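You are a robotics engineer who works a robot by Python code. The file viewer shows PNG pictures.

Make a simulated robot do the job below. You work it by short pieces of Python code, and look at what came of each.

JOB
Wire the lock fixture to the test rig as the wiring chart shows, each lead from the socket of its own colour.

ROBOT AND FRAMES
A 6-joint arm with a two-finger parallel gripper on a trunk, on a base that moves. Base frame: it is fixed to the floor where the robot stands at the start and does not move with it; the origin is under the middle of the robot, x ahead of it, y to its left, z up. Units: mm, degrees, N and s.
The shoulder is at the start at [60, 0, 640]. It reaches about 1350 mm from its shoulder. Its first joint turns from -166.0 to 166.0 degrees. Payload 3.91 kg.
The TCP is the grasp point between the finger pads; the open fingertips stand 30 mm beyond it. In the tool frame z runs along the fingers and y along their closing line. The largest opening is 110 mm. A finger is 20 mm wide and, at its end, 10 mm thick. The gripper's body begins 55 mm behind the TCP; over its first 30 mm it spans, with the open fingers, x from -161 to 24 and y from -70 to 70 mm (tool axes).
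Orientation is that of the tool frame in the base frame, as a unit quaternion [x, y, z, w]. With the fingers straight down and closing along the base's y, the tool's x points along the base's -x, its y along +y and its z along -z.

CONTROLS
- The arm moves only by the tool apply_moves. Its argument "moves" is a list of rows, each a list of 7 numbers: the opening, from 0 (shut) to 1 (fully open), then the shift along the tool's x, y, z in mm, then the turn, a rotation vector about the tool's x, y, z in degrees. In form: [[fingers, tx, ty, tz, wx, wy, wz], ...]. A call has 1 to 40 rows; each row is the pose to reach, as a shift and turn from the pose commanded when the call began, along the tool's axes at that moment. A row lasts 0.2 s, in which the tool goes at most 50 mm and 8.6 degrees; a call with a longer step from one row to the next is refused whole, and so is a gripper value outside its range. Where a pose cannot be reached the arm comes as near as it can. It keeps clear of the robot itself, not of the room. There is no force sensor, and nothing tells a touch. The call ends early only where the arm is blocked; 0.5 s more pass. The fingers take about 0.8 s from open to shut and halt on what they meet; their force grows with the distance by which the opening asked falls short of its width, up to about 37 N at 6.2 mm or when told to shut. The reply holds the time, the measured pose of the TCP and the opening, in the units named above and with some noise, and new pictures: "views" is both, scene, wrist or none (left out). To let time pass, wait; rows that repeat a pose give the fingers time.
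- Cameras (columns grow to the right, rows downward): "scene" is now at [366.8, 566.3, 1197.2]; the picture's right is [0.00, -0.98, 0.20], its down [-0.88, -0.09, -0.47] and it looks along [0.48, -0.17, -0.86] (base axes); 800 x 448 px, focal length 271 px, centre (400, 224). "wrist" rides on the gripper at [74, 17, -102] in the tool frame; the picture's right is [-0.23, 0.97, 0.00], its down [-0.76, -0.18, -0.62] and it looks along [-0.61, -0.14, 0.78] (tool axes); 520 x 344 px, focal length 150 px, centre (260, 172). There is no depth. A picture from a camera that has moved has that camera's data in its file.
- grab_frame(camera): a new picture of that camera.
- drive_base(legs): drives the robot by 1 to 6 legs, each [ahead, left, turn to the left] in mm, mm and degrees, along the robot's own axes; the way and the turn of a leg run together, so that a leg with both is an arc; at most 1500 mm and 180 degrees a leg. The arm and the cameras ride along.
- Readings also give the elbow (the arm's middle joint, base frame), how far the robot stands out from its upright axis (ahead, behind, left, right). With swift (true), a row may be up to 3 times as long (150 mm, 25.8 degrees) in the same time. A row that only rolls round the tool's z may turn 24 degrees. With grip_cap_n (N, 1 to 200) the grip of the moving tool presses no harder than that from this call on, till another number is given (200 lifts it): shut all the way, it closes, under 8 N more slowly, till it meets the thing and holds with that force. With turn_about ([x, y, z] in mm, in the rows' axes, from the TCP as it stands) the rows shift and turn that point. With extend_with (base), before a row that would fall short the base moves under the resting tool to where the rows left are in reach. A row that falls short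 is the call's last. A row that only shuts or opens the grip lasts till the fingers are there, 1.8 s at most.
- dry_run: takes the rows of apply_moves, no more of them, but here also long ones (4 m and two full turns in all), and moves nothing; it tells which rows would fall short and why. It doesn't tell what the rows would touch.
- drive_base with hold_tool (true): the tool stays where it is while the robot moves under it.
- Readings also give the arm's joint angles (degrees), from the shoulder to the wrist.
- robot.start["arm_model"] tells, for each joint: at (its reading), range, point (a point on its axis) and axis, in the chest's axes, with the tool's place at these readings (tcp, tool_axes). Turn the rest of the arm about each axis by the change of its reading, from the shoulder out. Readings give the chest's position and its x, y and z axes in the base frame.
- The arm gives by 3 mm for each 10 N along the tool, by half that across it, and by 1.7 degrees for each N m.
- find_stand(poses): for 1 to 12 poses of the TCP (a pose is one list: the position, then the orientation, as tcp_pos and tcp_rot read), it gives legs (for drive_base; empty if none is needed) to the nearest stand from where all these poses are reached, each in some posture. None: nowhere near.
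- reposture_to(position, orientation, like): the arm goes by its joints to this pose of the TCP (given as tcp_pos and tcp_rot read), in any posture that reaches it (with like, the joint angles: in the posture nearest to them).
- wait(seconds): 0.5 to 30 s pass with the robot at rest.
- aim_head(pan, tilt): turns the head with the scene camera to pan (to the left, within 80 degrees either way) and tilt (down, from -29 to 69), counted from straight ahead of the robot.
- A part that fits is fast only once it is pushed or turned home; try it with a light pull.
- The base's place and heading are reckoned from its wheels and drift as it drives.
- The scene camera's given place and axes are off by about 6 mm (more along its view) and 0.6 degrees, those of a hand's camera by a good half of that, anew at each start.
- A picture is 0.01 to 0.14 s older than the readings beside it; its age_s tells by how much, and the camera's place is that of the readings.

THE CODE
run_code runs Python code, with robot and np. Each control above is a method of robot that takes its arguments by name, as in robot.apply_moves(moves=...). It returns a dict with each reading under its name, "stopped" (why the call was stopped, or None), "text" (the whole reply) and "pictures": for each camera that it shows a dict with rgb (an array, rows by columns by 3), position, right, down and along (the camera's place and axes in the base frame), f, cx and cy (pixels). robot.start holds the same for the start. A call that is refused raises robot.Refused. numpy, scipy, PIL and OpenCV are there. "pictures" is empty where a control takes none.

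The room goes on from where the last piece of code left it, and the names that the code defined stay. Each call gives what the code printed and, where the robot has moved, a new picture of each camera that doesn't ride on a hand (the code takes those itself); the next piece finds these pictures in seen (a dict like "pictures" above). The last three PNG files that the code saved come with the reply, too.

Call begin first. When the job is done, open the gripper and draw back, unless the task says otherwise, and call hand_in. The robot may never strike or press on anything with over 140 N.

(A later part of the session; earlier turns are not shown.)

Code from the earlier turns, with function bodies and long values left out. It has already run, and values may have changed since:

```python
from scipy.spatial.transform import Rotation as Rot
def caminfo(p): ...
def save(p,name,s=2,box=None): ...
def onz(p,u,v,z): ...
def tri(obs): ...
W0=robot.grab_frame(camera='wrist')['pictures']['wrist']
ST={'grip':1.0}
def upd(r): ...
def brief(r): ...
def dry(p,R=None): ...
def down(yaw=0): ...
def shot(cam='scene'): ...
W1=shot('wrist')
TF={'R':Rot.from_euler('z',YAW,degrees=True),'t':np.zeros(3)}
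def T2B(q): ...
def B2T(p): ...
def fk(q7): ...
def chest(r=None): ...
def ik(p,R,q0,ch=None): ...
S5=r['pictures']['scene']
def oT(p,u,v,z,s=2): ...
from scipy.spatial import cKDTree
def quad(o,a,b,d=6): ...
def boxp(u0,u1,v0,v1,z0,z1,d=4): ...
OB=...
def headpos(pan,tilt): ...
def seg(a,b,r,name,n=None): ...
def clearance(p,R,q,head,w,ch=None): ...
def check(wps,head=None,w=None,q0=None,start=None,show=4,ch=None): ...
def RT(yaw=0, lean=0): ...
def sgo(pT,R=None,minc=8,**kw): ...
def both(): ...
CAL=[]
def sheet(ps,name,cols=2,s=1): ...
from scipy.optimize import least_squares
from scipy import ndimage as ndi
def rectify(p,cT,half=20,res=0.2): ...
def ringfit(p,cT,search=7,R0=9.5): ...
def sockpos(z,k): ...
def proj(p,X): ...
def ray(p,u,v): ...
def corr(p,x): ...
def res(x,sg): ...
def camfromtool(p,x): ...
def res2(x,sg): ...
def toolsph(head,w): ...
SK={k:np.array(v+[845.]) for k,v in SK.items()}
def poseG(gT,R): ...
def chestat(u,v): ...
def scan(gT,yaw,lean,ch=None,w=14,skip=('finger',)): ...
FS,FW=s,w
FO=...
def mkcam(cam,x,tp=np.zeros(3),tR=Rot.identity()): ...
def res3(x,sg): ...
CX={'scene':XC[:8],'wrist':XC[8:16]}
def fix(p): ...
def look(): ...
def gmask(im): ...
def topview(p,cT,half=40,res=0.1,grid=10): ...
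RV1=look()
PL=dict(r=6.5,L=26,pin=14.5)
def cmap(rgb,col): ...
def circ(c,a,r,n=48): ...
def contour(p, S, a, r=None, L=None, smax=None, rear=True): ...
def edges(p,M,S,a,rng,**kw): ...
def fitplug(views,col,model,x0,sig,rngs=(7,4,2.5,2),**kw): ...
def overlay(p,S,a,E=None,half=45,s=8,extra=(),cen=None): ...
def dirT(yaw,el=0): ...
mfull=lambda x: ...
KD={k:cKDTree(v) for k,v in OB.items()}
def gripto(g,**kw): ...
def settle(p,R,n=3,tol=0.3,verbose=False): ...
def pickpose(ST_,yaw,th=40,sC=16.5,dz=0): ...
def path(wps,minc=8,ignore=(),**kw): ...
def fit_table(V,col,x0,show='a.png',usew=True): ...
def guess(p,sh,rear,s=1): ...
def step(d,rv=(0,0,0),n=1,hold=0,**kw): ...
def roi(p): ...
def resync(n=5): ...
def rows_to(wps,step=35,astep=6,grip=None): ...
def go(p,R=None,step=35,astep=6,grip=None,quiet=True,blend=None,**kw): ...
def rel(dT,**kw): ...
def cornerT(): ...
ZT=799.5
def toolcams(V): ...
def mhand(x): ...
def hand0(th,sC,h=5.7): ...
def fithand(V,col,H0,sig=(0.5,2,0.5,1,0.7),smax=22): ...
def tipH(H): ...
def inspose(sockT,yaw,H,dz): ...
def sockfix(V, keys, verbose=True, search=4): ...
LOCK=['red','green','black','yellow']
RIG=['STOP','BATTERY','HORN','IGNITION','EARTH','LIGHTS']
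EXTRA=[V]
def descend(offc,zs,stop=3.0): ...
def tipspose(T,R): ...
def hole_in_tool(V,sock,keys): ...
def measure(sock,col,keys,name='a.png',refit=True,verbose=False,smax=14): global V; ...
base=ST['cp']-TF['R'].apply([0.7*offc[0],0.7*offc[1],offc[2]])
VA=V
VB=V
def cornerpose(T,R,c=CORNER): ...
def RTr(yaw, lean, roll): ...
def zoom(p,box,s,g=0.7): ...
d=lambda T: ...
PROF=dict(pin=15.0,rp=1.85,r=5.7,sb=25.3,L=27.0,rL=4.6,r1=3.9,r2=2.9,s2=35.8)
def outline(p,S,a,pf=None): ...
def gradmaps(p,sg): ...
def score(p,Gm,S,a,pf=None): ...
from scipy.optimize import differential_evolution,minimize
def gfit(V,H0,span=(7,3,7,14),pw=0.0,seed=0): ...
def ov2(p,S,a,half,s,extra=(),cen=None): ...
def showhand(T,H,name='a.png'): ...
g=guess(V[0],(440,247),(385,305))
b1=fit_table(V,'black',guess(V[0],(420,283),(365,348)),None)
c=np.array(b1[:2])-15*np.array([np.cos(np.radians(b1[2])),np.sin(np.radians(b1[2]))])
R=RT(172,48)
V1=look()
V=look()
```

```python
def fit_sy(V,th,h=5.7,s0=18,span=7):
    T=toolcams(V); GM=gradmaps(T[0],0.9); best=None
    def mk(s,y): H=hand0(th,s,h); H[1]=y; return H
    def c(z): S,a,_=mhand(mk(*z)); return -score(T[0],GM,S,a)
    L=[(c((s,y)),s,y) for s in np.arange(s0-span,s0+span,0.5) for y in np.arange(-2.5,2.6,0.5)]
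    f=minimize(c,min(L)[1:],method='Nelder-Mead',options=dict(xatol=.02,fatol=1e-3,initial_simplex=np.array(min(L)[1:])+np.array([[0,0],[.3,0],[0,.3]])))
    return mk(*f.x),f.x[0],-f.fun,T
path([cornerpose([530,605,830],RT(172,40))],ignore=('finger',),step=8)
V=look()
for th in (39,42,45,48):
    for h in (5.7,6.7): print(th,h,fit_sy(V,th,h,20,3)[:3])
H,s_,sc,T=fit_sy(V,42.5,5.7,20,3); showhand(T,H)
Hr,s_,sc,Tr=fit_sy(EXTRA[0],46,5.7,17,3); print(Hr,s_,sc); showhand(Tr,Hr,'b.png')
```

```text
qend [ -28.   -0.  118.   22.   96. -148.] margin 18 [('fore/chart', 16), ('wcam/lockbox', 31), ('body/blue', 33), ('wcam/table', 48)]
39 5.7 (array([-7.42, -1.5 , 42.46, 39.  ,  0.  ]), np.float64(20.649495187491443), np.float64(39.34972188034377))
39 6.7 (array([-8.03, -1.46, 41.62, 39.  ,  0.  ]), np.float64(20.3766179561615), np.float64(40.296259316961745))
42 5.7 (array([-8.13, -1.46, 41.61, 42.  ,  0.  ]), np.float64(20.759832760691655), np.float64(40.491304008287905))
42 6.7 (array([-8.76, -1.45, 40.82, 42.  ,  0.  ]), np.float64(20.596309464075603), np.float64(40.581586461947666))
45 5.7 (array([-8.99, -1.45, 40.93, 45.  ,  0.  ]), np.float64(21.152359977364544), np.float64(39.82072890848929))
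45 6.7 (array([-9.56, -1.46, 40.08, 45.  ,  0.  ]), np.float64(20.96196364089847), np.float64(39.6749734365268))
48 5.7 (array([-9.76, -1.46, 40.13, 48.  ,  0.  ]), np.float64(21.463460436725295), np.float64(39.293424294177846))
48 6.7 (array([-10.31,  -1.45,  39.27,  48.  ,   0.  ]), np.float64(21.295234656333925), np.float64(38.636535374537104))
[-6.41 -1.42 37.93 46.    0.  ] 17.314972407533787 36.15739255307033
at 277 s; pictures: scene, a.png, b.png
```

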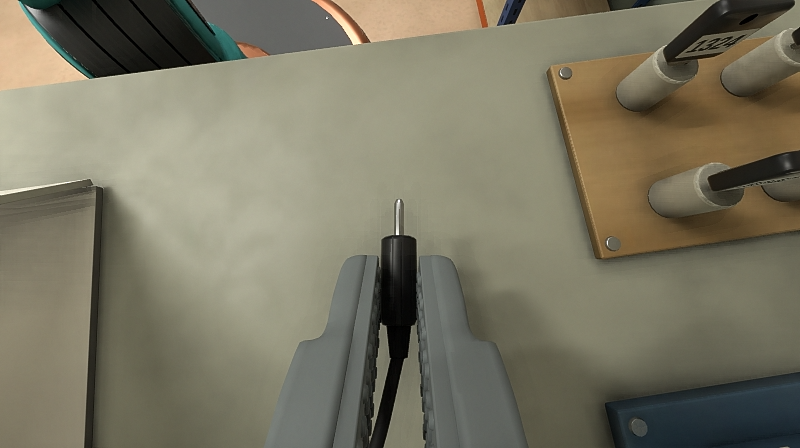

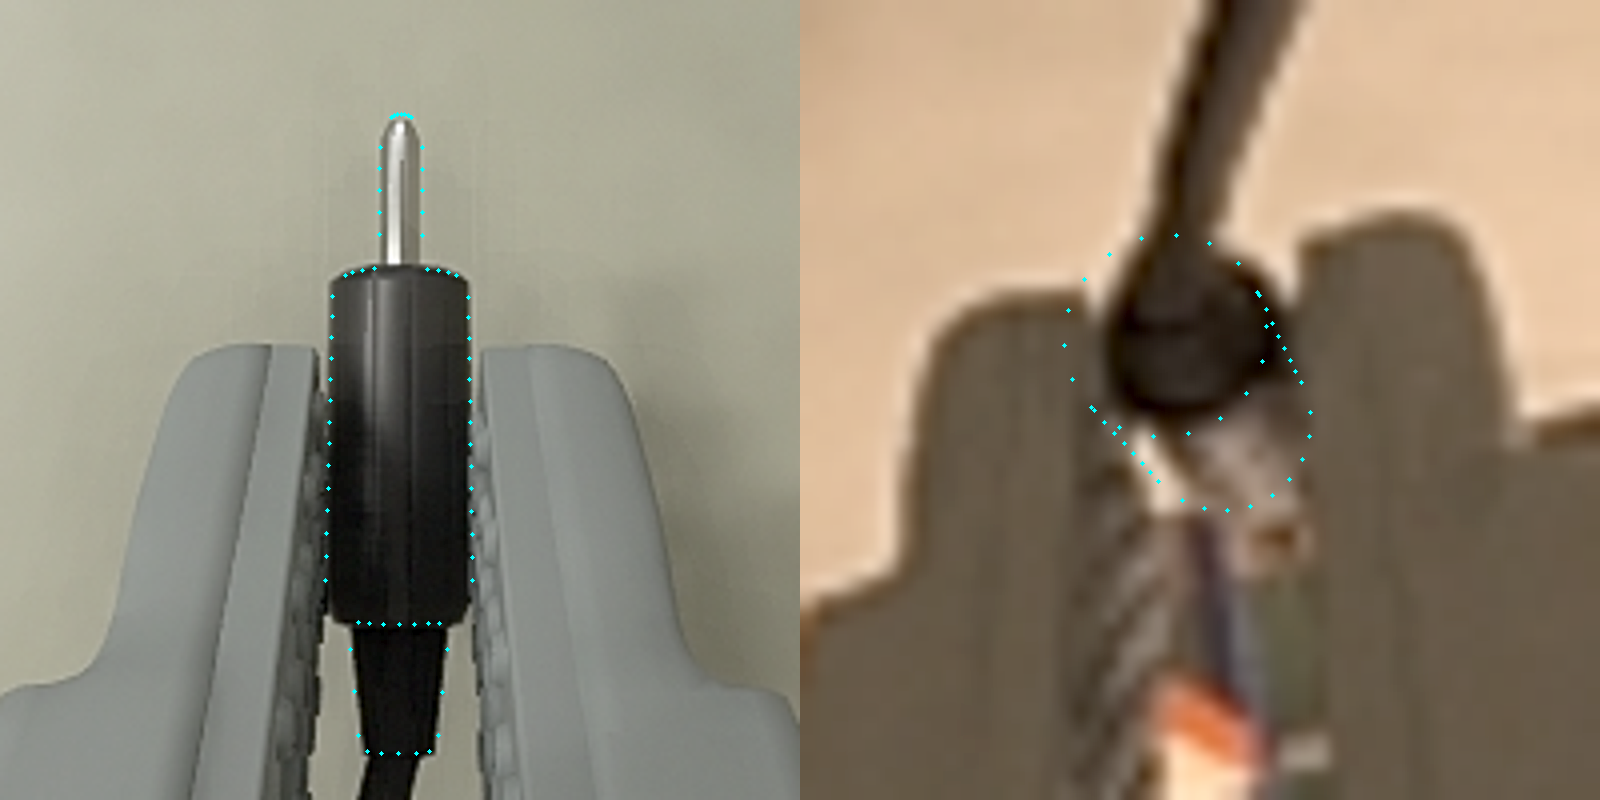

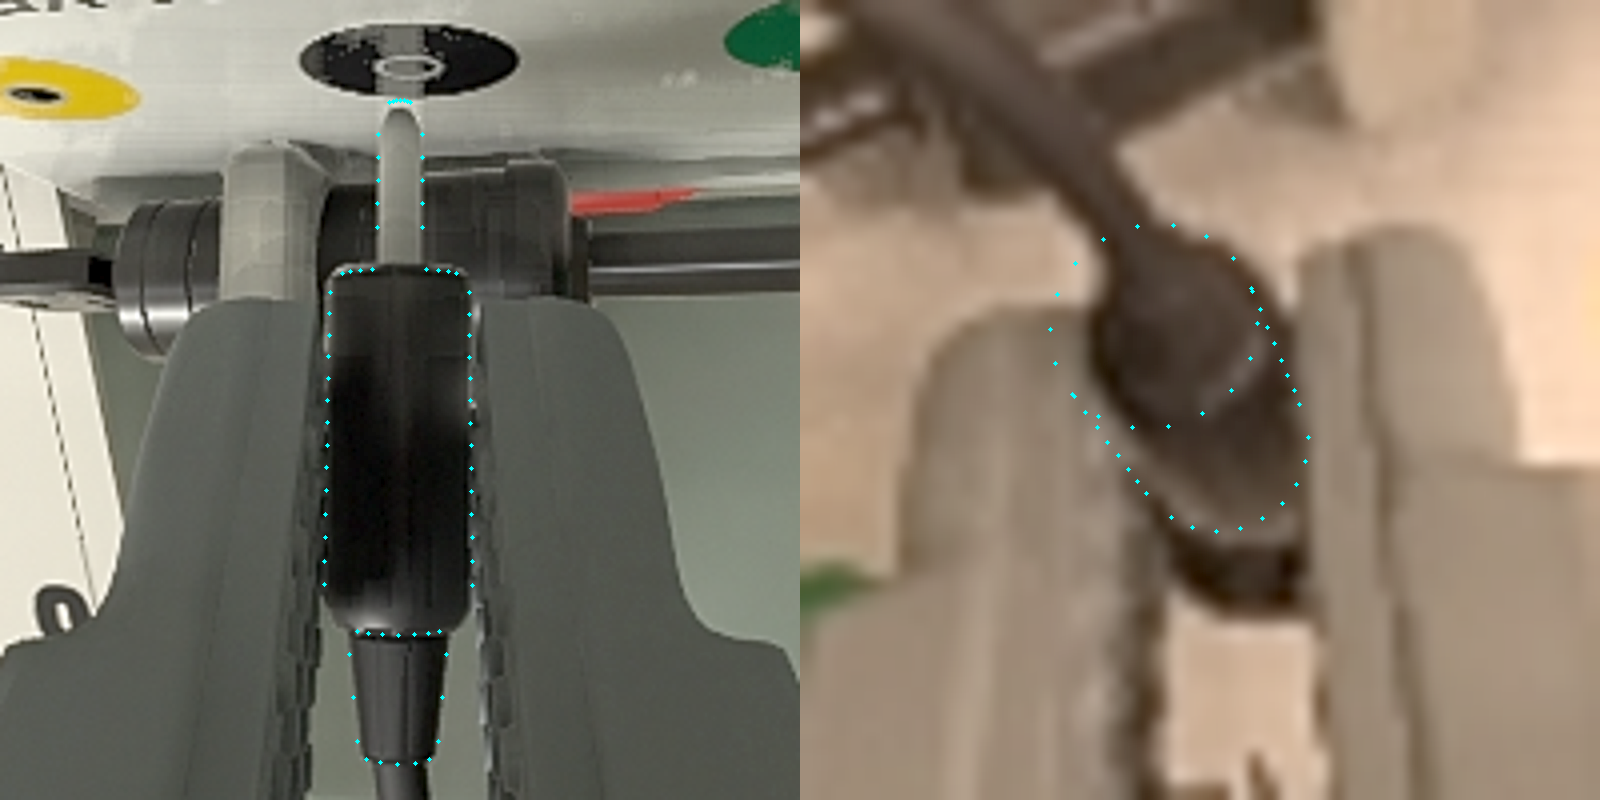

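```python
PL['pin']=14.6; PROF['pin']=14.6
PIV=np.array([-84,0,-129.])
def headcam(dp,dt,tp=np.zeros(3),tR=Rot.identity()):
    q=mkcam('scene',CX['scene']); Rh=Rot.from_euler('x',dp,degrees=True)*Rot.from_euler('y',dt,degrees=True)
    q['position']=tp+tR.apply(PIV+Rh.apply(q['position']-PIV))
    for k in('right','down','along'): q[k]=(tR*Rh).apply(q[k])
    return q
def headfit(rgb,w):
    # outline of the two finger ends: end edge, and the near side face's inner and outer edges
    im=np.log(rgb[235:330].astype(np.float32)+25); gx=np.dstack([ndi.gaussian_filter(im[...,c],.8,order=(0,1)) for c in range(3)]); gy=np.dstack([ndi.gaussian_filter(im[...,c],.8,order=(1,0)) for c in range(3)])
    GX=np.linalg.norm(gx,axis=2); GY=np.linalg.norm(gy,axis=2)
    def sc(dp,dt,hw):
        q=headcam(dp,dt); A=[];B=[]
        for s in(-1,1):
            A+=[[-9.3,s*(hw+y),30] for y in np.linspace(1,6,6)]
            B+=[[-9.5,s*(hw+0.35),z] for z in np.linspace(29,10,10)]+[[-9.5,s*(hw+3.6),z] for z in np.linspace(29,10,10)]
        a=proj(q,A)-.5;b=proj(q,B)-.5
        return np.sqrt(ndi.map_coordinates(GY,[a[:,1]-235,a[:,0]],order=1)).sum(),np.sqrt(ndi.map_coordinates(GX,[b[:,1]-235,b[:,0]],order=1)).sum()
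    dts=np.arange(-.6,.61,.04); dt=dts[np.argmax([sc(0,t,w/2+.5)[0] for t in dts])]
    L=[(sc(p,dt,hw)[1],p,hw) for p in np.arange(-.9,.91,.05) for hw in w/2+np.arange(-.4,1.3,.2)]
    return max(L)[1],dt,max(L)[2]-w/2
for nm,vv,w in (('now',V,10.5),('ref',EXTRA[0],10.6),('VB',VB,33),('FS',(FS,),110.2)): print(nm,headfit(vv[0]['rgb'],w))
for c_ in CAL: print(np.round(headfit(c_[0]['rgb'],110.2),2),end=' ')
```

```text
now (np.float64(-0.34999999999999953), np.float64(0.1600000000000007), np.float64(-0.20000000000000018))
ref (np.float64(-0.3999999999999996), np.float64(0.1600000000000007), np.float64(-0.20000000000000018))
VB (np.float64(-0.14999999999999936), np.float64(-0.11999999999999955), np.float64(0.1999999999999993))
FS (np.float64(7.771561172376096e-16), np.float64(0.04000000000000059), np.float64(-0.3999999999999986))
[0.25 0.24 0.6 ] [0.3  0.24 0.6 ] [0.35 0.32 0.8 ] [0.3 0.2 0.8] [0.15 0.4  0.8 ] [-0.15  0.44  1.  ] [0.25 0.04 0.4 ] [ 0.05 -0.08  0.2 ]
at 277 s; pictures: none, as the robot has not moved
```

```python
def headcam(dp,dt,tp=np.zeros(3),tR=Rot.identity(),x=None):
    q=mkcam('scene',CX['scene'] if x is None else x); Rh=Rot.from_euler('x',dp,degrees=True)*Rot.from_euler('y',dt,degrees=True)
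    q['position']=tp+tR.apply(PIV+Rh.apply(q['position']-PIV))
    for k in('right','down','along'): q[k]=(tR*Rh).apply(q[k])
    return q
VIEWS=list(CAL)+[EXTRA[0],RV1,VA,VB]; WID=[110.2]*8+[10.6,110.2,26.5,33]
HF=[headfit(v[0]['rgb'],w)[:2] for v,w in zip(VIEWS,WID)]
OB2=[]
for i,v in enumerate(VIEWS):
    for p in v:
        q=fix(p)
        for k in LOCK+RIG:
            uv=proj(q,T2B(SK[k])); dd=T2B(SK[k])-q['position']
            if dd@q['along']<20 or not(12<uv[0]<2*q['cx']-12 and 12<uv[1]<2*q['cy']-12) or np.linalg.norm(dd)>300: continue
            try: f=ringfit(q,SK[k],search=5)
            except Exception: continue
            if f and f['sc']>0.4 and f['inl']>0.85 and abs(f['r']-9.5)<0.45: OB2.append((i,p,k,f['uv']))
print(len(OB2)); NV=len(VIEWS)
def sp(z,k): return z[:3]+[0,-36*LOCK.index(k),0] if k in LOCK else z[:3]+[z[3],-108-z[4]-36*RIG.index(k),0]
def res4(x):
    cs={'scene':np.r_[x[:6],0,0],'wrist':np.r_[x[6:12],0,0]}; out=[]; D=x[20:].reshape(-1,8); cams={}
    for i,v in enumerate(VIEWS):
        d=D[i]; tp=v[0]['tp']+d[:3]; tR=Rot.from_rotvec(np.radians(d[3:6]))*v[0]['tR']
        cams[i,'scene']=headcam(HF[i][0]+d[6],HF[i][1]+d[7],tp,tR,cs['scene']); cams[i,'wrist']=mkcam('wrist',cs['wrist'],tp,tR)
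    for i,p,k,uv in OB2: out+=list((proj(cams[i,p['cam']],T2B(sp(x[12:17],k)))-uv)/0.15)
    for cam,(a,b),uv in FO: out+=list((proj(mkcam(cam,cs[cam]),[a*x[17],b*x[18],x[19]])-uv)/0.3)
    return np.r_[out,x[:12]/[6,6,8,.8,.8,.8,4,4,5,.6,.6,.6],(x[17:20]-[9.5,55.1,30])/[.5,.5,.3],(D/[.8,.8,.8,.25,.25,.25,.08,.08]).ravel()]
f=least_squares(res4,np.r_[CX['scene'][:6],CX['wrist'][:6],750,618,843.7,0,91.15,9.3,55.2,30,np.zeros(8*NV)],loss='soft_l1',max_nfev=15)
n=2*len(OB2); print(CX,'\n',f.x[:6],f.x[6:12],f.x[12:20],np.sqrt(np.mean(f.fun[:n]**2))*.15,f.fun[n:n+16]*.3); print(f.x[20:].reshape(-1,8))
```

```text
100
{'scene': array([ 0.65, -2.93, -0.23, -0.41,  0.04,  0.19,  0.  , -0.  ]), 'wrist': array([-3.2 , -3.73,  5.21, -0.17, -0.21, -0.05, -0.  ,  0.  ])} 
 [ 0.59 -2.84 -0.05 -0.45 -0.03  0.12] [-3.16 -3.7   5.16 -0.09 -0.16  0.04] [749.88 617.5  844.04   0.06  91.26   9.31  55.19  30.08] 0.48318848999865743 [-0.19  0.28  0.25  0.33  0.03  0.63  0.62  1.28  0.34  0.11  0.48 -0.01 -0.07  0.06 -0.52 -0.52]
[[ 0.06 -0.02  0.06 -0.15 -0.11  0.08  0.02 -0.01]
 [ 0.    0.01 -0.01  0.05  0.    0.02 -0.09 -0.04]
 [ 0.   -0.   -0.03  0.01  0.02 -0.07 -0.14 -0.1 ]
 [-0.02  0.05 -0.03  0.09  0.03 -0.14 -0.13 -0.06]
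 [ 0.04  0.12  0.    0.08 -0.07  0.04 -0.03 -0.17]
 [-0.04  0.03 -0.03  0.07  0.07 -0.06  0.05 -0.18]
 [ 0.04  0.1  -0.02  0.17 -0.06  0.   -0.19  0.02]
 [ 0.05 -0.    0.02  0.   -0.09 -0.02 -0.07  0.02]
 [-0.02  0.15 -0.13  0.14  0.07  0.14  0.17 -0.29]
 [-0.07 -0.   -0.1  -0.09  0.16  0.04 -0.03  0.  ]
 [-0.03  0.01 -0.    0.02  0.11  0.02  0.04  0.15]
 [ 0.06  0.07 -0.07  0.18  0.1   0.04  0.12  0.14]]
at 277 s; pictures: none, as the robot has not moved
```

```python
HFk=list(HF); HF=[(0,0)]*NV
def res5(x):
    r=res4(x); r[-8*NV:]=(x[20:].reshape(-1,8)/[.8,.8,.8,.25,.25,.25,.4,.4]).ravel(); return r
f=least_squares(res5,np.r_[CX['scene'][:6],CX['wrist'][:6],750,618,843.7,0,91.15,9.3,55.2,30,np.zeros(8*NV)],method='lm',max_nfev=800)
n=2*len(OB2); print(f.x[:6],f.x[6:12],f.x[12:20],np.sqrt(np.mean(f.fun[:n]**2))*.15,f.fun[n:n+16]*.3); print(np.c_[f.x[20:].reshape(-1,8),np.array(HFk)])
```

```text
[ 0.12 -2.48 -0.05 -0.24  0.38  0.06] [-2.88 -3.1   3.95  0.04 -0.15  0.14] [749.51 617.42 844.52   0.05  91.11   9.33  55.34  29.95] 0.05791294275642302 [-0.52  0.04  0.15 -0.11 -0.01 -0.11  0.37  0.18  0.53 -0.1   0.64 -0.31 -0.5  -0.12 -0.87 -0.78]
[[ 0.12 -0.58  0.69  0.02 -0.01 -0.01  0.14  0.13  0.25  0.24]
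 [-0.07 -0.33  0.01  0.16  0.05 -0.03  0.14  0.07  0.3   0.24]
 [-0.06 -0.15 -0.19 -0.01  0.02 -0.12  0.15  0.16  0.35  0.32]
 [-0.34  0.07 -0.43  0.09  0.06 -0.22  0.17  0.1   0.3   0.2 ]
 [ 0.16  0.36 -0.48  0.1  -0.02 -0.08  0.03  0.25  0.15  0.4 ]
 [-0.44 -0.28 -0.54  0.3   0.12 -0.1  -0.12  0.24 -0.15  0.44]
 [ 0.04  0.53  0.34  0.16  0.   -0.06  0.16 -0.09  0.25  0.04]
 [ 0.33 -0.21  1.01  0.04 -0.05 -0.11  0.05 -0.2   0.05 -0.08]
 [ 0.09  0.68 -0.22  0.06  0.    0.11 -0.34 -0.09 -0.4   0.16]
 [-0.48 -0.44 -0.02 -0.01  0.14 -0.02  0.14  0.07  0.3   0.24]
 [-0.14 -0.14  0.24 -0.02  0.02 -0.01  0.18  0.12  0.2   0.08]
 [ 0.77  0.48 -0.4   0.12  0.03 -0.13  0.06 -0.07 -0.15 -0.12]]
at 277 s; pictures: none, as the robot has not moved
```

```python
CX={'scene':np.r_[f.x[:6],0,0],'wrist':np.r_[f.x[6:12],0,0]}; ZZ=f.x[12:17].copy()
for k in LOCK+RIG: SK[k]=sp(ZZ,k)
def fix(p):
    if p['cam']=='scene':
        hd=np.array(headfit(p['rgb'],ST['w'])[:2])*[0.75,1]-[0.04,0.14]; q=headcam(*hd,p['tp'],p['tR']); q['hd']=hd
    else: q=mkcam('wrist',CX['wrist'],p['tp'],p['tR'])
    q.update(rgb=p['rgb'],cam=p['cam'],tp=p['tp'],tR=p['tR']); return q
def toolcams(V):
    out=[]
    for p in V:
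        q=headcam(*p.get('hd',(0,0))) if p['cam']=='scene' else mkcam('wrist',CX['wrist']); q.update(rgb=p['rgb'],cam=p['cam']); out.append(q)
    return out
def sockfix(V,keys,verbose=True,search=4):
    obs=[]
    for p in V:
        for k in keys:
            uv=proj(p,T2B(SK[k])); dd=T2B(SK[k])-p['position']
            if dd@p['along']<20 or not(8<uv[0]<2*p['cx']-8 and 8<uv[1]<2*p['cy']-8): continue
            try: f=ringfit(p,SK[k],search=search)
            except Exception: f=None
            if f and f['sc']>0.3 and f['inl']>0.6 and abs(f['r']-9.5)<0.5:
                obs.append((p,k,f))
                if verbose: print('  ',p['cam'],k,(f['T']-SK[k])[:2],'r %.2f inl %.2f'%(f['r'],f['inl']))
    tp,tR=V[0]['tp'],V[0]['tR']; hd=V[0]['hd']
    def rs(x):
        P=tp+TF['R'].apply(x[:3]); Rx=Rot.from_rotvec(np.radians(x[3:6]))*tR; cams={'scene':headcam(*(hd+x[6:8]),P,Rx),'wrist':mkcam('wrist',CX['wrist'],P,Rx)}; out=[]
        for p,k,f in obs: out+=list((proj(cams[p['cam']],T2B(SK[k]))-f['uv'])/(0.15 if f['inl']>0.85 else 0.4))
        return np.r_[out,x[:3]/[2,2,1.2],x[3:6]/0.2,x[6:8]/0.12]
    f=least_squares(rs,np.zeros(8),method='lm'); f=least_squares(rs,f.x,loss='cauchy',f_scale=1.5,x_scale=[1,1,1,.2,.2,.2,.1,.1])
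    V[0]['hd2']=hd+f.x[6:8]
    if verbose: print('  fix',f.x,'n',len(obs),'rms',np.sqrt(np.mean(f.fun[:-8]**2)) if obs else None)
    return f.x[:6],(sum(o[0]['cam']=='scene' for o in obs),sum(o[0]['cam']=='wrist' for o in obs))
def fit_y(T,H):
    GM=gradmaps(T[0],0.9); ys=np.arange(-1.5,1.51,0.05); sc=[]
    for y in ys: Hn=H.copy(); Hn[1]=y; S,a,_=mhand(Hn); sc.append(score(T[0],GM,S,a))
    Hn[1]=ys[np.argmax(ndi.gaussian_filter1d(sc,2))]; return Hn
def measure(sock,keys,name='a.png',verbose=False):
    global V
    V=look(); x,n=sockfix(V,keys,verbose); T=toolcams([dict(V[0],hd=V[0]['hd2']),V[1]])
    Hn=fit_y(T,H); Rt=Rot.from_rotvec(np.radians(x[3:]))*ST['R']
    tip=B2T(ST['p']+Rt.apply(tipH(Hn)))+x[:3]; off=tip-SK[sock]; offc=off+0.35*(B2T(ST['cp'])-B2T(ST['p']))
    hole=Rt.inv().apply(T2B(SK[sock]-x[:3])-ST['p']); S,a,_=mhand(Hn)
    print('tip-hole',off,'cmd',offc,'axis',TF['R'].inv().apply(Rt.apply(a)),'rings',n,'y %.2f'%Hn[1],'hd',V[0]['hd2'])
    if name: sheet([ov2(T[0],S,a,66,6,[hole],proj(T[0],tipH(Hn))+[0,25]),ov2(T[1],S,a,50,8,[hole])],name)
    return off,offc
V=look(); H,s_,sc,T=fit_sy(V,42.5,5.9,20,3); print(H,s_,V[0]['hd'])
YI=168
p,R=inspose(SK['black'],YI,H,15)
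path([(T2B([580,590,900]),RT(172,5)),(T2B([660,565,950]),RT(170,-25)),(p+[0,0,35],R),(p,R)],ignore=('finger',),step=20)
off,offc=measure('black',LOCK+['STOP'],verbose=True)
```

```text
[-8.27 -0.69 41.21 42.5   0.  ] 20.610535362991506 [-0.23  0.06]
qend [ -32.   -9.  122.  -44.   43. -110.] margin 23 [('fore/chart', 27), ('body/chart', 28), ('wrist/chart', 46), ('body/blue', 53)]
   scene red [-0.13 -1.25] r 9.43 inl 1.00
   scene green [-0.08 -0.83] r 9.44 inl 1.00
   scene black [-0.01 -0.63] r 9.46 inl 1.00
   scene yellow [ 0.01 -0.61] r 9.51 inl 1.00
   scene STOP [ 0.19 -1.48] r 9.64 inl 0.89
   wrist red [ 0.07 -1.26] r 9.39 inl 1.00
   wrist yellow [-0.12 -1.03] r 9.33 inl 0.99
   wrist STOP [-0.33 -0.87] r 9.17 inl 0.90
  fix [-0.21  0.47  0.44  0.23  0.02  0.3  -0.05 -0.07] n 8 rms 0.6042137207442968
tip-hole [-1.5  -2.09 14.57] cmd [-1.23 -1.43 14.76] axis [-0.    0.01 -1.  ] rings (5, 3) y -0.45 hd [-0.31 -0.01]
at 284 s; pictures: scene, a.png
```

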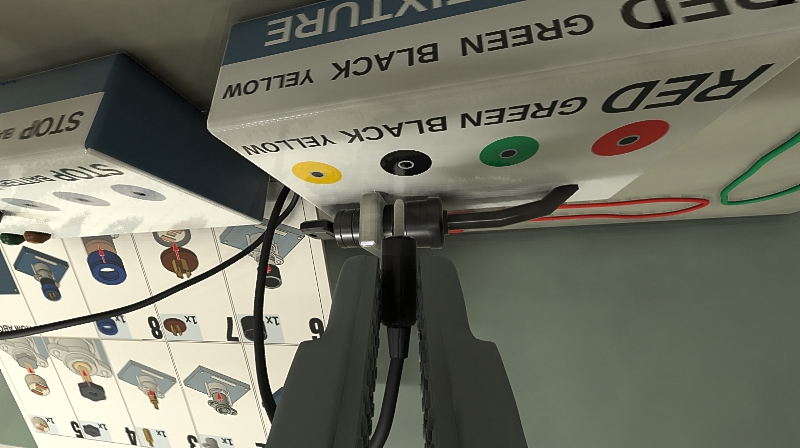

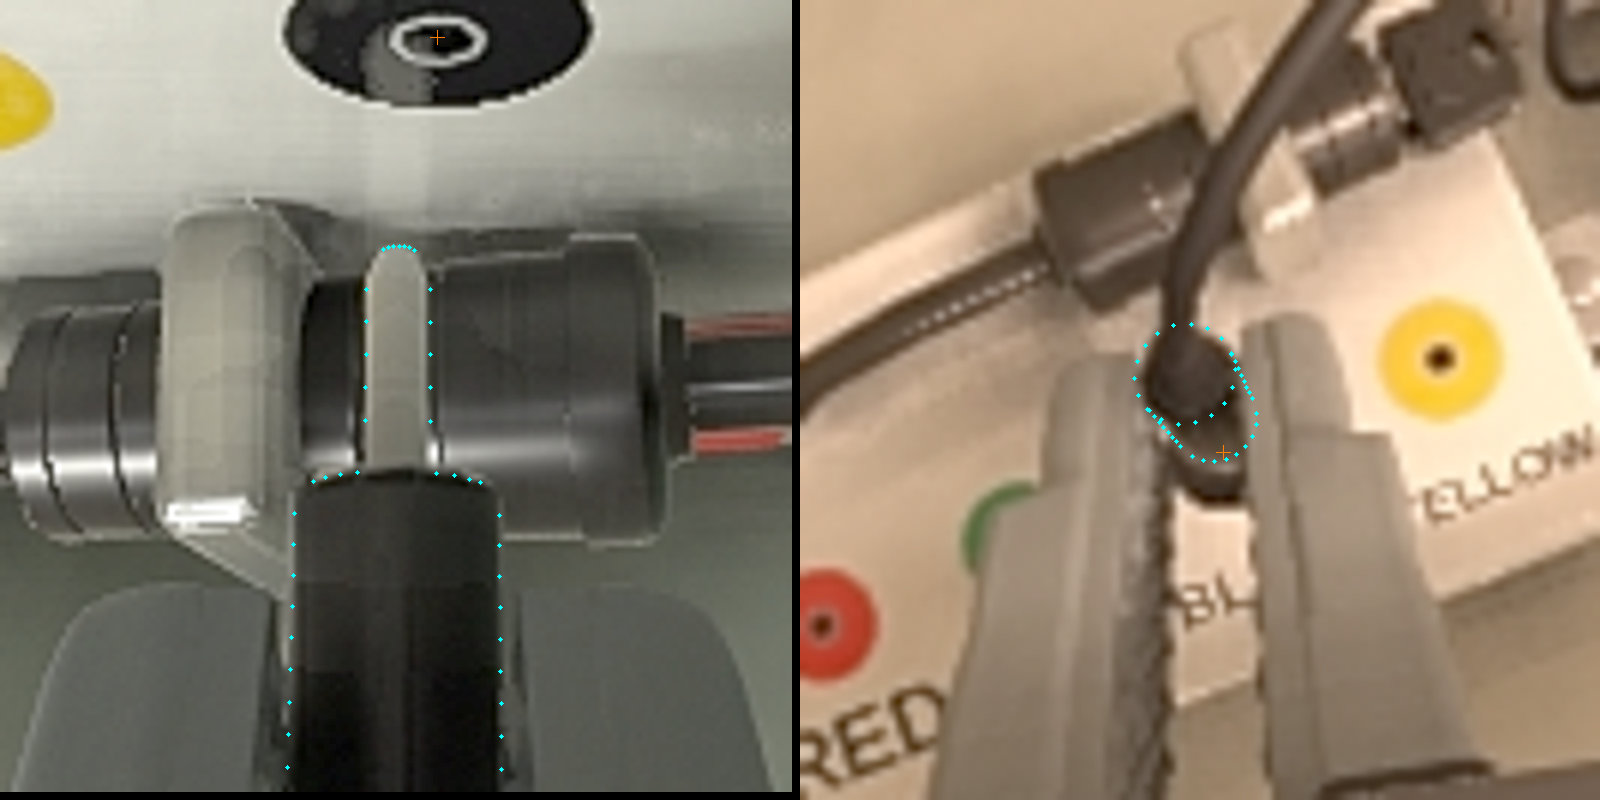

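```python
def start_pin(sock,keys,offc,tries=4):
    global base
    rel(np.array([0,0,2.2])-offc,step=5,blend=0)
    for i in range(3):
        off,offc=measure(sock,keys,None)
        if np.hypot(*offc[:2])<0.9 or i==2: break
        rel(-np.array([0.75*offc[0],0.75*offc[1],offc[2]-2.2]),blend=0)
    base=ST['cp']-TF['R'].apply([0.65*offc[0],0.65*offc[1],offc[2]])
    for i in range(tries):
        go(base+[0,0,-4],step=3,blend=0); print('err',ST['err'],end=' ')
        off,offc=measure(sock,keys)
        if off[2]<-2.2 and np.hypot(*off[:2])<1.6: return True
        go(base+[0,0,0.5],blend=0); base=base-TF['R'].apply([0.8*off[0],0.8*off[1],0]); go(base+[0,0,0.3],blend=0)
    return False
print(start_pin('black',LOCK+['STOP'],offc))
```

```text
tip-hole [0.5  0.01 2.72] cmd [0.53 0.09 2.32] axis [-0.    0.01 -1.  ] rings (5, 3) y -0.45 hd [-0.31 -0.03]
err [0.64 0.38 1.65] tip-hole [ 0.45  0.33 -1.84] cmd [ 0.23  0.19 -2.41] axis [ 0.01  0.01 -1.  ] rings (5, 3) y -0.40 hd [-0.31 -0.03]
err [ 2.08 -0.4   1.15] tip-hole [ 1.28 -0.14 -3.84] cmd [ 0.6   0.04 -4.21] axis [ 0.    0.01 -1.  ] rings (4, 3) y -0.40 hd [-0.34 -0.06]
True
at 290 s; pictures: scene, a.png
```

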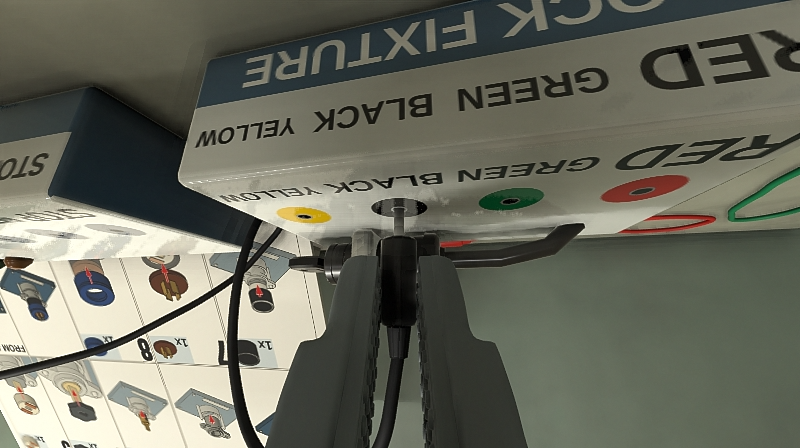

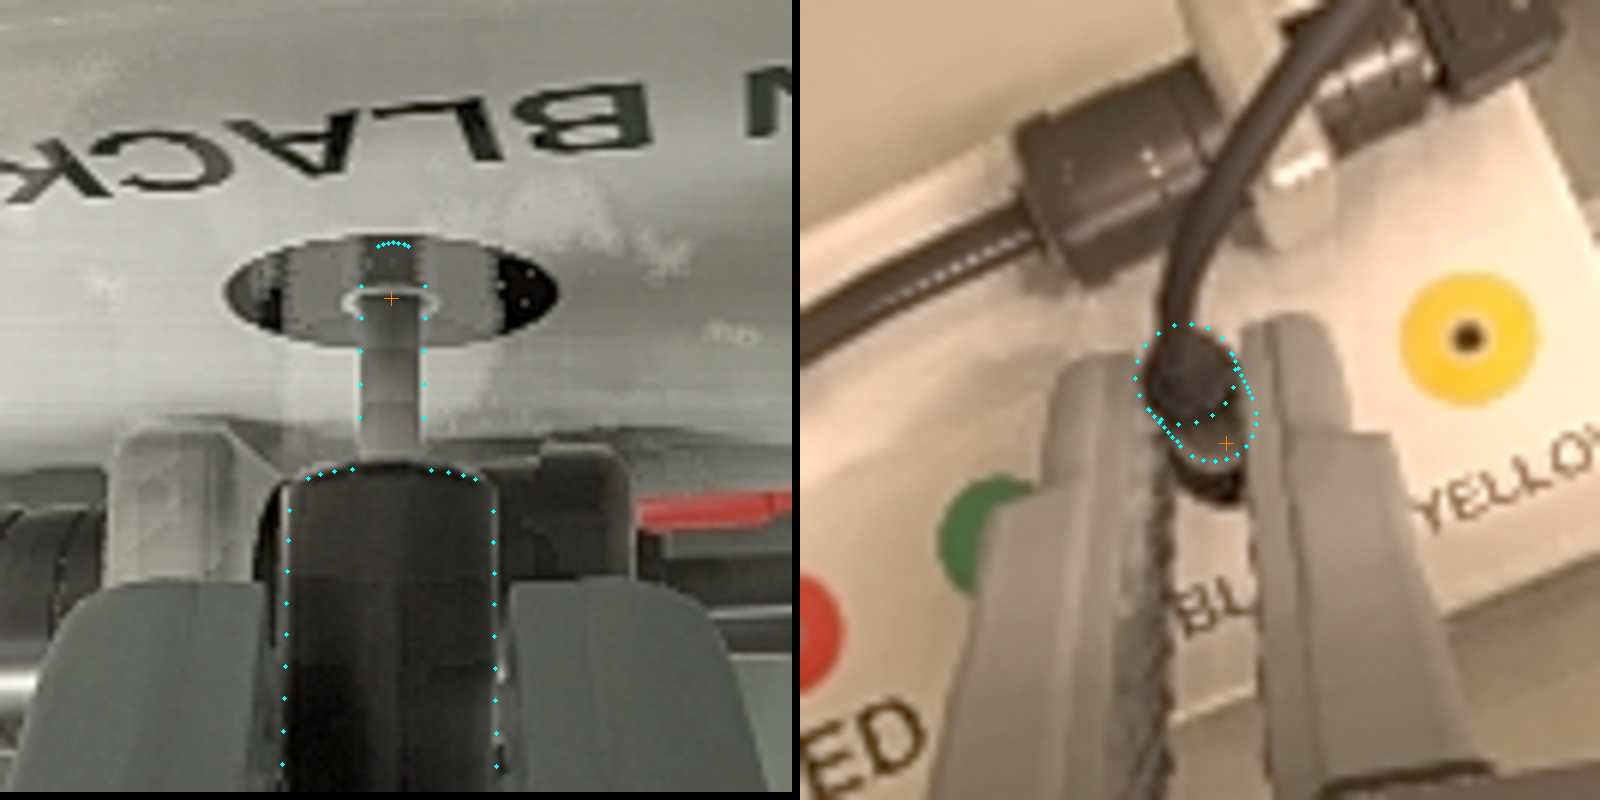

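```python
base=base+TF['R'].apply([0.8,0,0])
def push(sock,keys,zs,lim=5.5):
    for z in zs:
        go(base+[0,0,z],step=2.5,blend=0); print('z',z,'err',ST['err'],end=' ')
        off,offc=measure(sock,keys)
        if ST['err'][2]>lim: break
push('black',LOCK+['STOP'],(-8,-13,-17,-19.5,-21))
```

```text
z -8 err [-0.07 -0.63  1.15] tip-hole [ 1.25 -0.09 -7.17] cmd [ 1.28  0.13 -7.54] axis [ 0.  0. -1.] rings (5, 3) y -0.50 hd [-0.31 -0.03]
z -13 err [ 0.51 -0.1   3.45] tip-hole [ 1.3   0.03 -9.89] cmd [  1.15   0.06 -11.03] axis [ 0.01  0.   -1.  ] rings (4, 3) y -0.50 hd [-0.33 -0.04]
z -17 err [-0.05  0.28  2.45] tip-hole [  1.28   0.04 -13.91] cmd [  1.29  -0.06 -14.73] axis [ 0.01  0.   -1.  ] rings (3, 4) y -0.40 hd [-0.34 -0.04]
z -19.5 err [ 0.18 -0.26  5.45] tip-hole [  1.25  -0.02 -14.49] cmd [  1.18   0.07 -16.4 ] axis [ 0.01  0.   -1.  ] rings (3, 4) y -0.40 hd [-0.35 -0.05]
z -21 err [ 0.07 -0.35  6.85] tip-hole [  1.27  -0.   -14.52] cmd [  1.25   0.12 -16.91] axis [ 0.02  0.   -1.  ] rings (2, 4) y -0.40 hd [-0.34 -0.05]
at 296 s; pictures: scene, a.png
```

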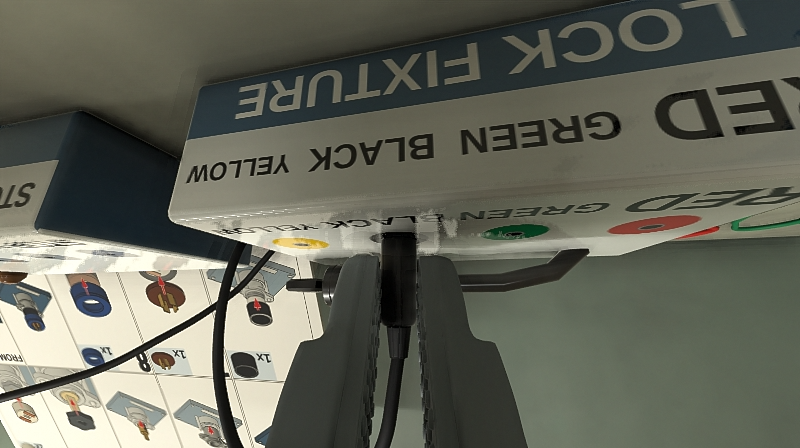

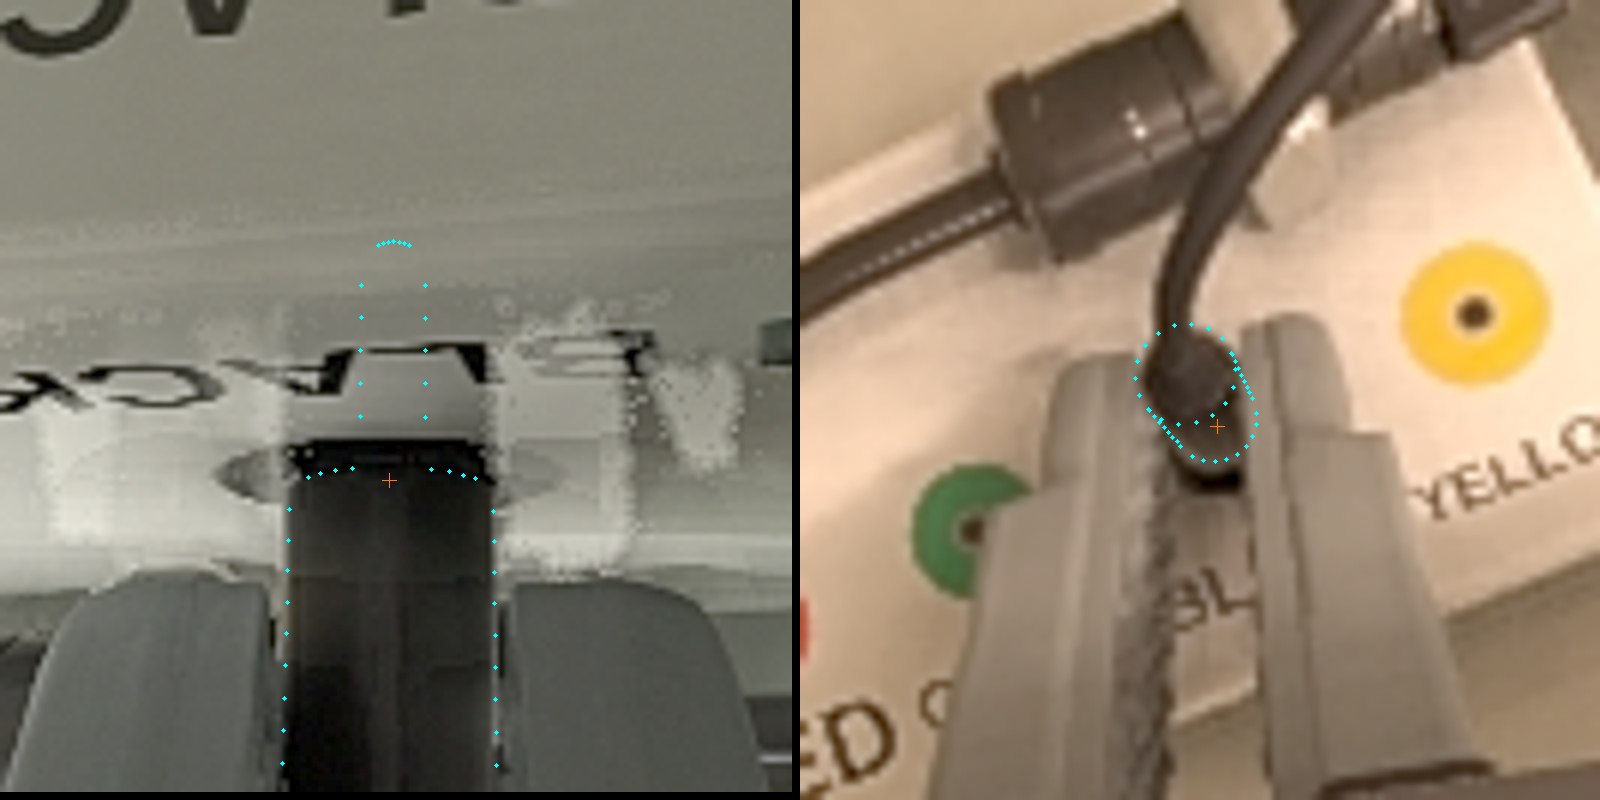

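```python
def finish(sock,keys,opening=0.22):
    go(base+[0,0,-13],step=4,blend=0); print('pull',ST['err'],end=' '); measure(sock,keys,None)
    go(base+[0,0,-18.5],step=4,blend=0); print('press',ST['err'],end=' '); measure(sock,keys,None)
    go(base+[0,0,-15.5],step=4,blend=0)
    gripto(opening)
finish('black',LOCK+['STOP'])
go(ST['cp']+ST['cR'].apply([0,0,-25])+[0,0,8],step=10)
go(ST['cp']+ST['cR'].apply([0,0,-40])+[0,0,30],step=20)
V=look(); save(V[0],'a.png',2)
gripto(1.0)
path([(T2B([680,640,1060]),RT(150,-10)),(T2B([720,650,1090]),RT(30)),(T2B([770,520,1090]),RT(0,15))])
V=look(); save(V[0],'b.png',2)
```

```text
pull [ 0.58 -0.31 -0.75] tip-hole [  1.     0.06 -14.47] cmd [  0.76   0.17 -14.24] axis [-0.    0.01 -1.  ] rings (3, 4) y -0.40 hd [-0.35 -0.03]
press [ 0.27 -0.37  4.55] tip-hole [  1.05  -0.03 -14.46] cmd [  0.99   0.1  -16.05] axis [ 0.01  0.01 -1.  ] rings (2, 4) y -0.35 hd [-0.36 -0.05]
qend [-20.  -3.  92.  -5.  77.  21.] margin 23 [('body/chart', 46), ('finger/chart', 56), ('wrist/chart', 74), ('head/chart', 84)]
at 312 s; pictures: scene, a.png, b.png
```

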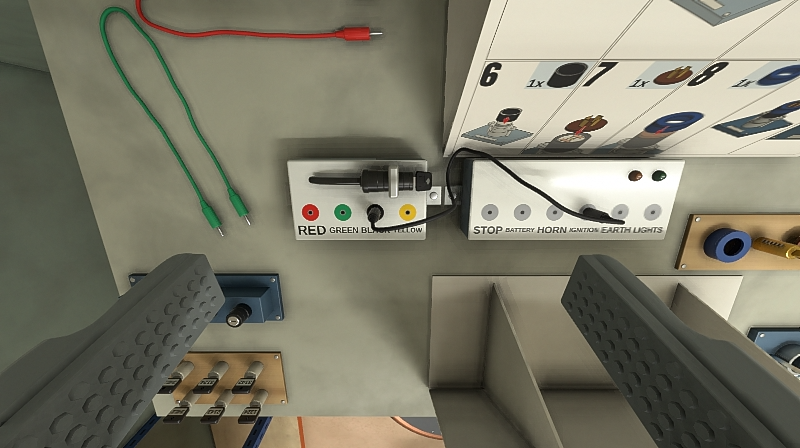

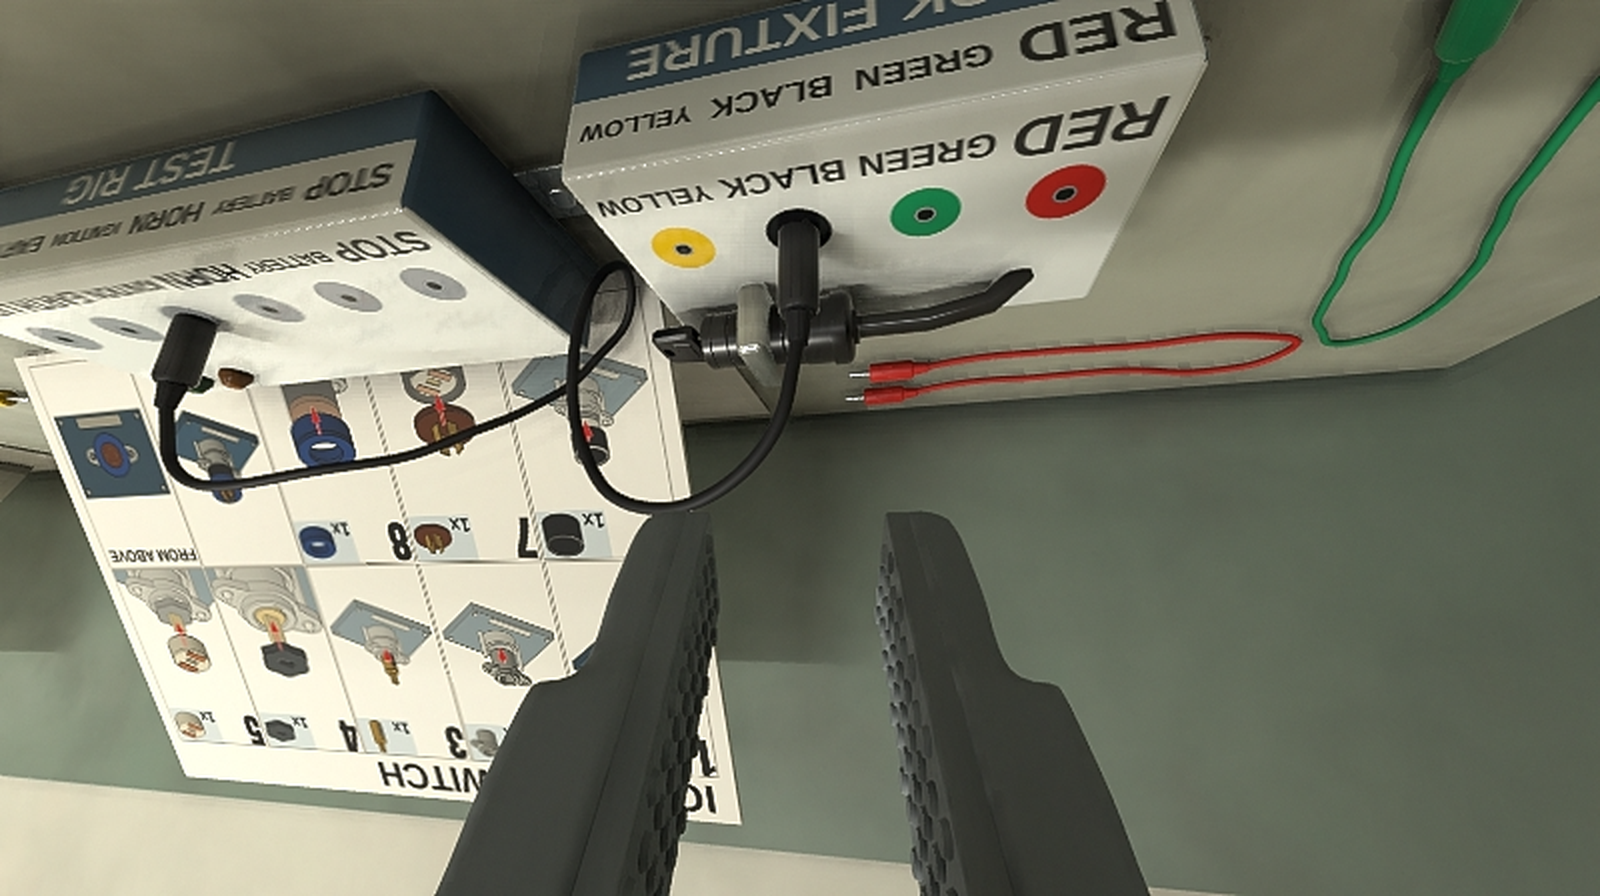

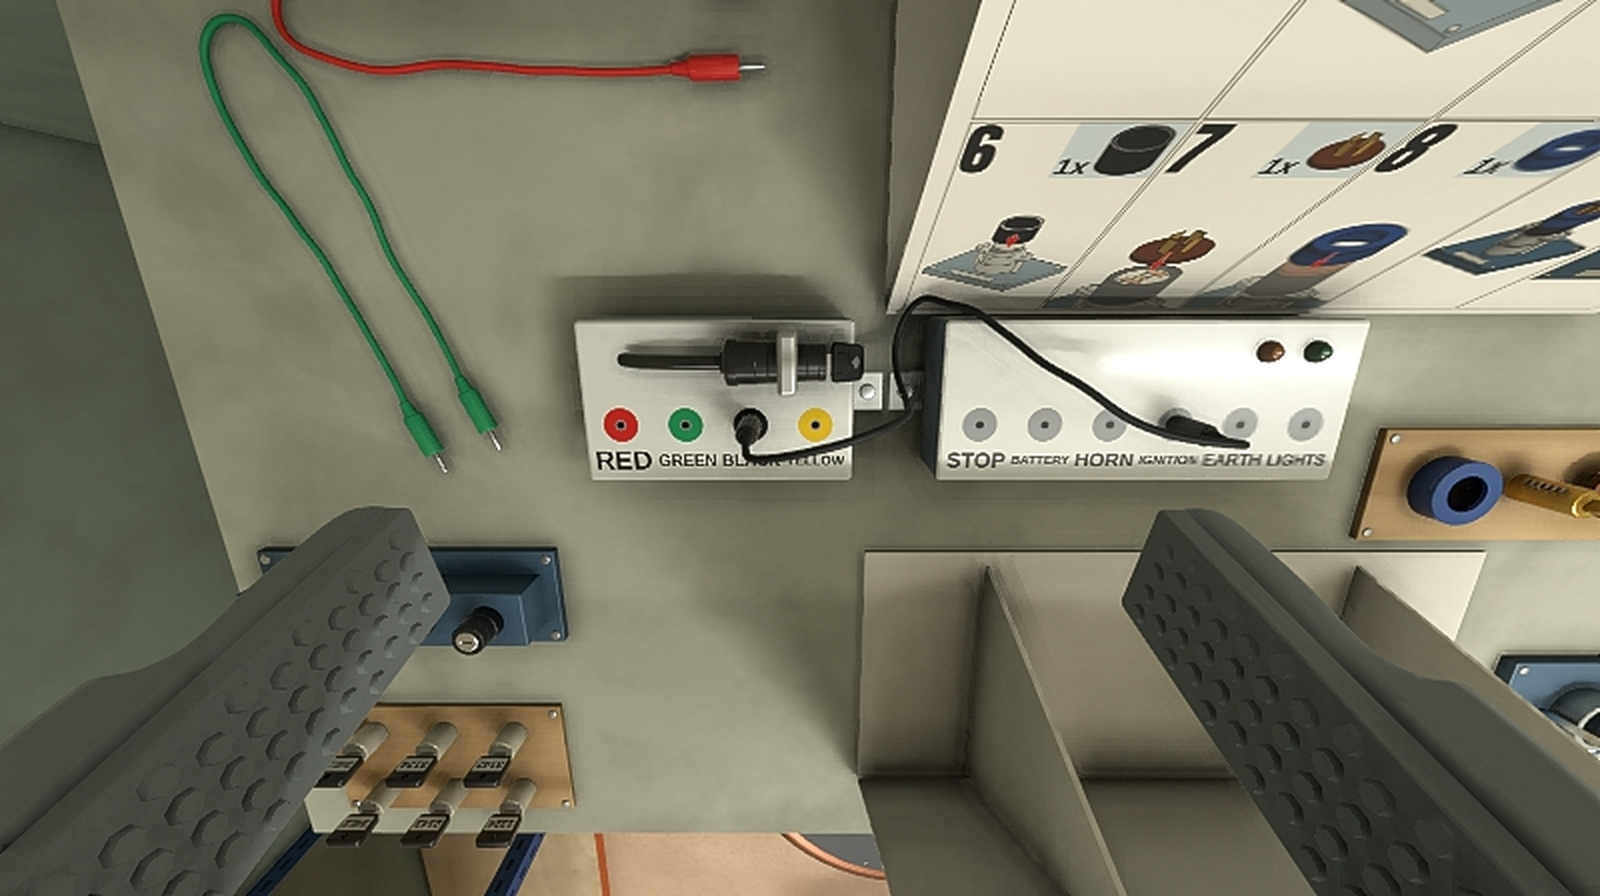

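```python
def addplug(k):
    s=SK[k]; t=np.linspace(0,2*np.pi,12,endpoint=False)
    OB['plug_'+k]=np.array([[s[0]+5.7*np.cos(a),s[1]+5.7*np.sin(a),z] for a in t for z in np.arange(845,882,3)]); KD['plug_'+k]=cKDTree(OB['plug_'+k])
addplug('black'); addplug('IGNITION')
OB['lock']=np.vstack([boxp(772,808,515,527,845,882),boxp(775,805,488,562,845,876),boxp(784,796,562,616,845,866)]); KD['lock']=cKDTree(OB['lock'])
OB['ignbase']=np.vstack([quad([819,34,804],[190,0,0],[0,433,0])]); KD['ignbase']=cKDTree(OB['ignbase'])
for yaw in (0,30,60,90,110,180):
    print(yaw,scan(SK['red']+[0,0,19],yaw,-42,w=16,skip=()))
path([(T2B([800,640,1080]),RT(-45,15)),pickpose([972,552],-90,42,dz=110)],ignore=('finger',))
V=look(); sheet([topview(V[0],[960,570,805],60,0.15,10)],'a.png',1)
```

```text
0 q[-22, 20, 90, 15, 109, 22] m6 finger/lockbox 7 finger/lock 7 fore0/chart 28 body/lock 35
30 q[-28, 22, 88, -2, 112, -2] m3 finger/lock 4 finger/lockbox 7 head/lockbox 38 fore0/chart 48
60 q[-33, 20, 91, -18, 107, -26] m8 finger/lockbox 7 finger/lock 11 head/lockbox 50 finger/table 52
90 q[-38, 15, 98, -32, 96, -46] m19 finger/lockbox 7 finger/lock 16 finger/table 52 head/table 55
110 q[-41, 11, 104, -39, 85, -59] m30 finger/lockbox 7 finger/lock 18 head/blue 19 headpivot/blue 41
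180 q[-36, -6, 122, -43, 35, -115] m25 finger/lockbox 7 finger/lock 31 head/blue 39 finger/plug_black 47
qend [-27.  30.  70. -43. 103. 117.] margin 12 [('upper/table', 33), ('fore0/chart', 48), ('upper/chart', 61), ('fore/chart', 86)]
at 319 s; pictures: scene, a.png
```

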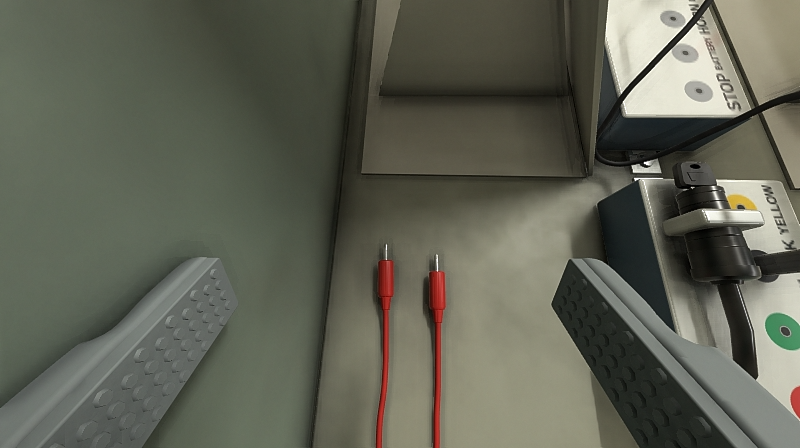

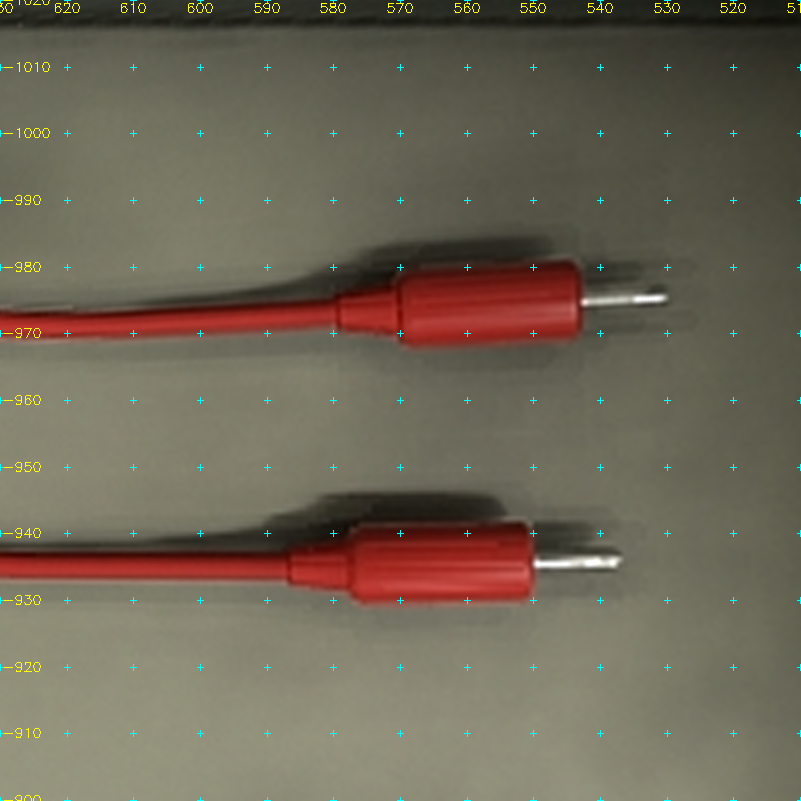

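```python
print('floor line',oT(S5,570,243,0),oT(S5,775,245,0))
print('err',ST['err'],B2T(ST['p']),B2T(ST['cp']))
print('edge',oT(V[0],312,440,ZT,1),oT(V[0],355,50,ZT,1))
save(V[1],'b.png',2.5)
print('W0',oT(W0,820,250,0),oT(W1,778,208,0))
```

```text
floor line [1034.74 1469.31    0.  ] [1029.92  963.72    0.  ]
err [-12.84   9.28   8.99] [958.21 593.1  945.4 ] [964.29 589.67 942.4 ]
edge [1018.4   664.19  799.5 ] [1020.47  321.79  799.5 ]
W0 [1106.06 1586.63    0.  ] [1031.19 1495.14    0.  ]
at 319 s; pictures: b.png
```

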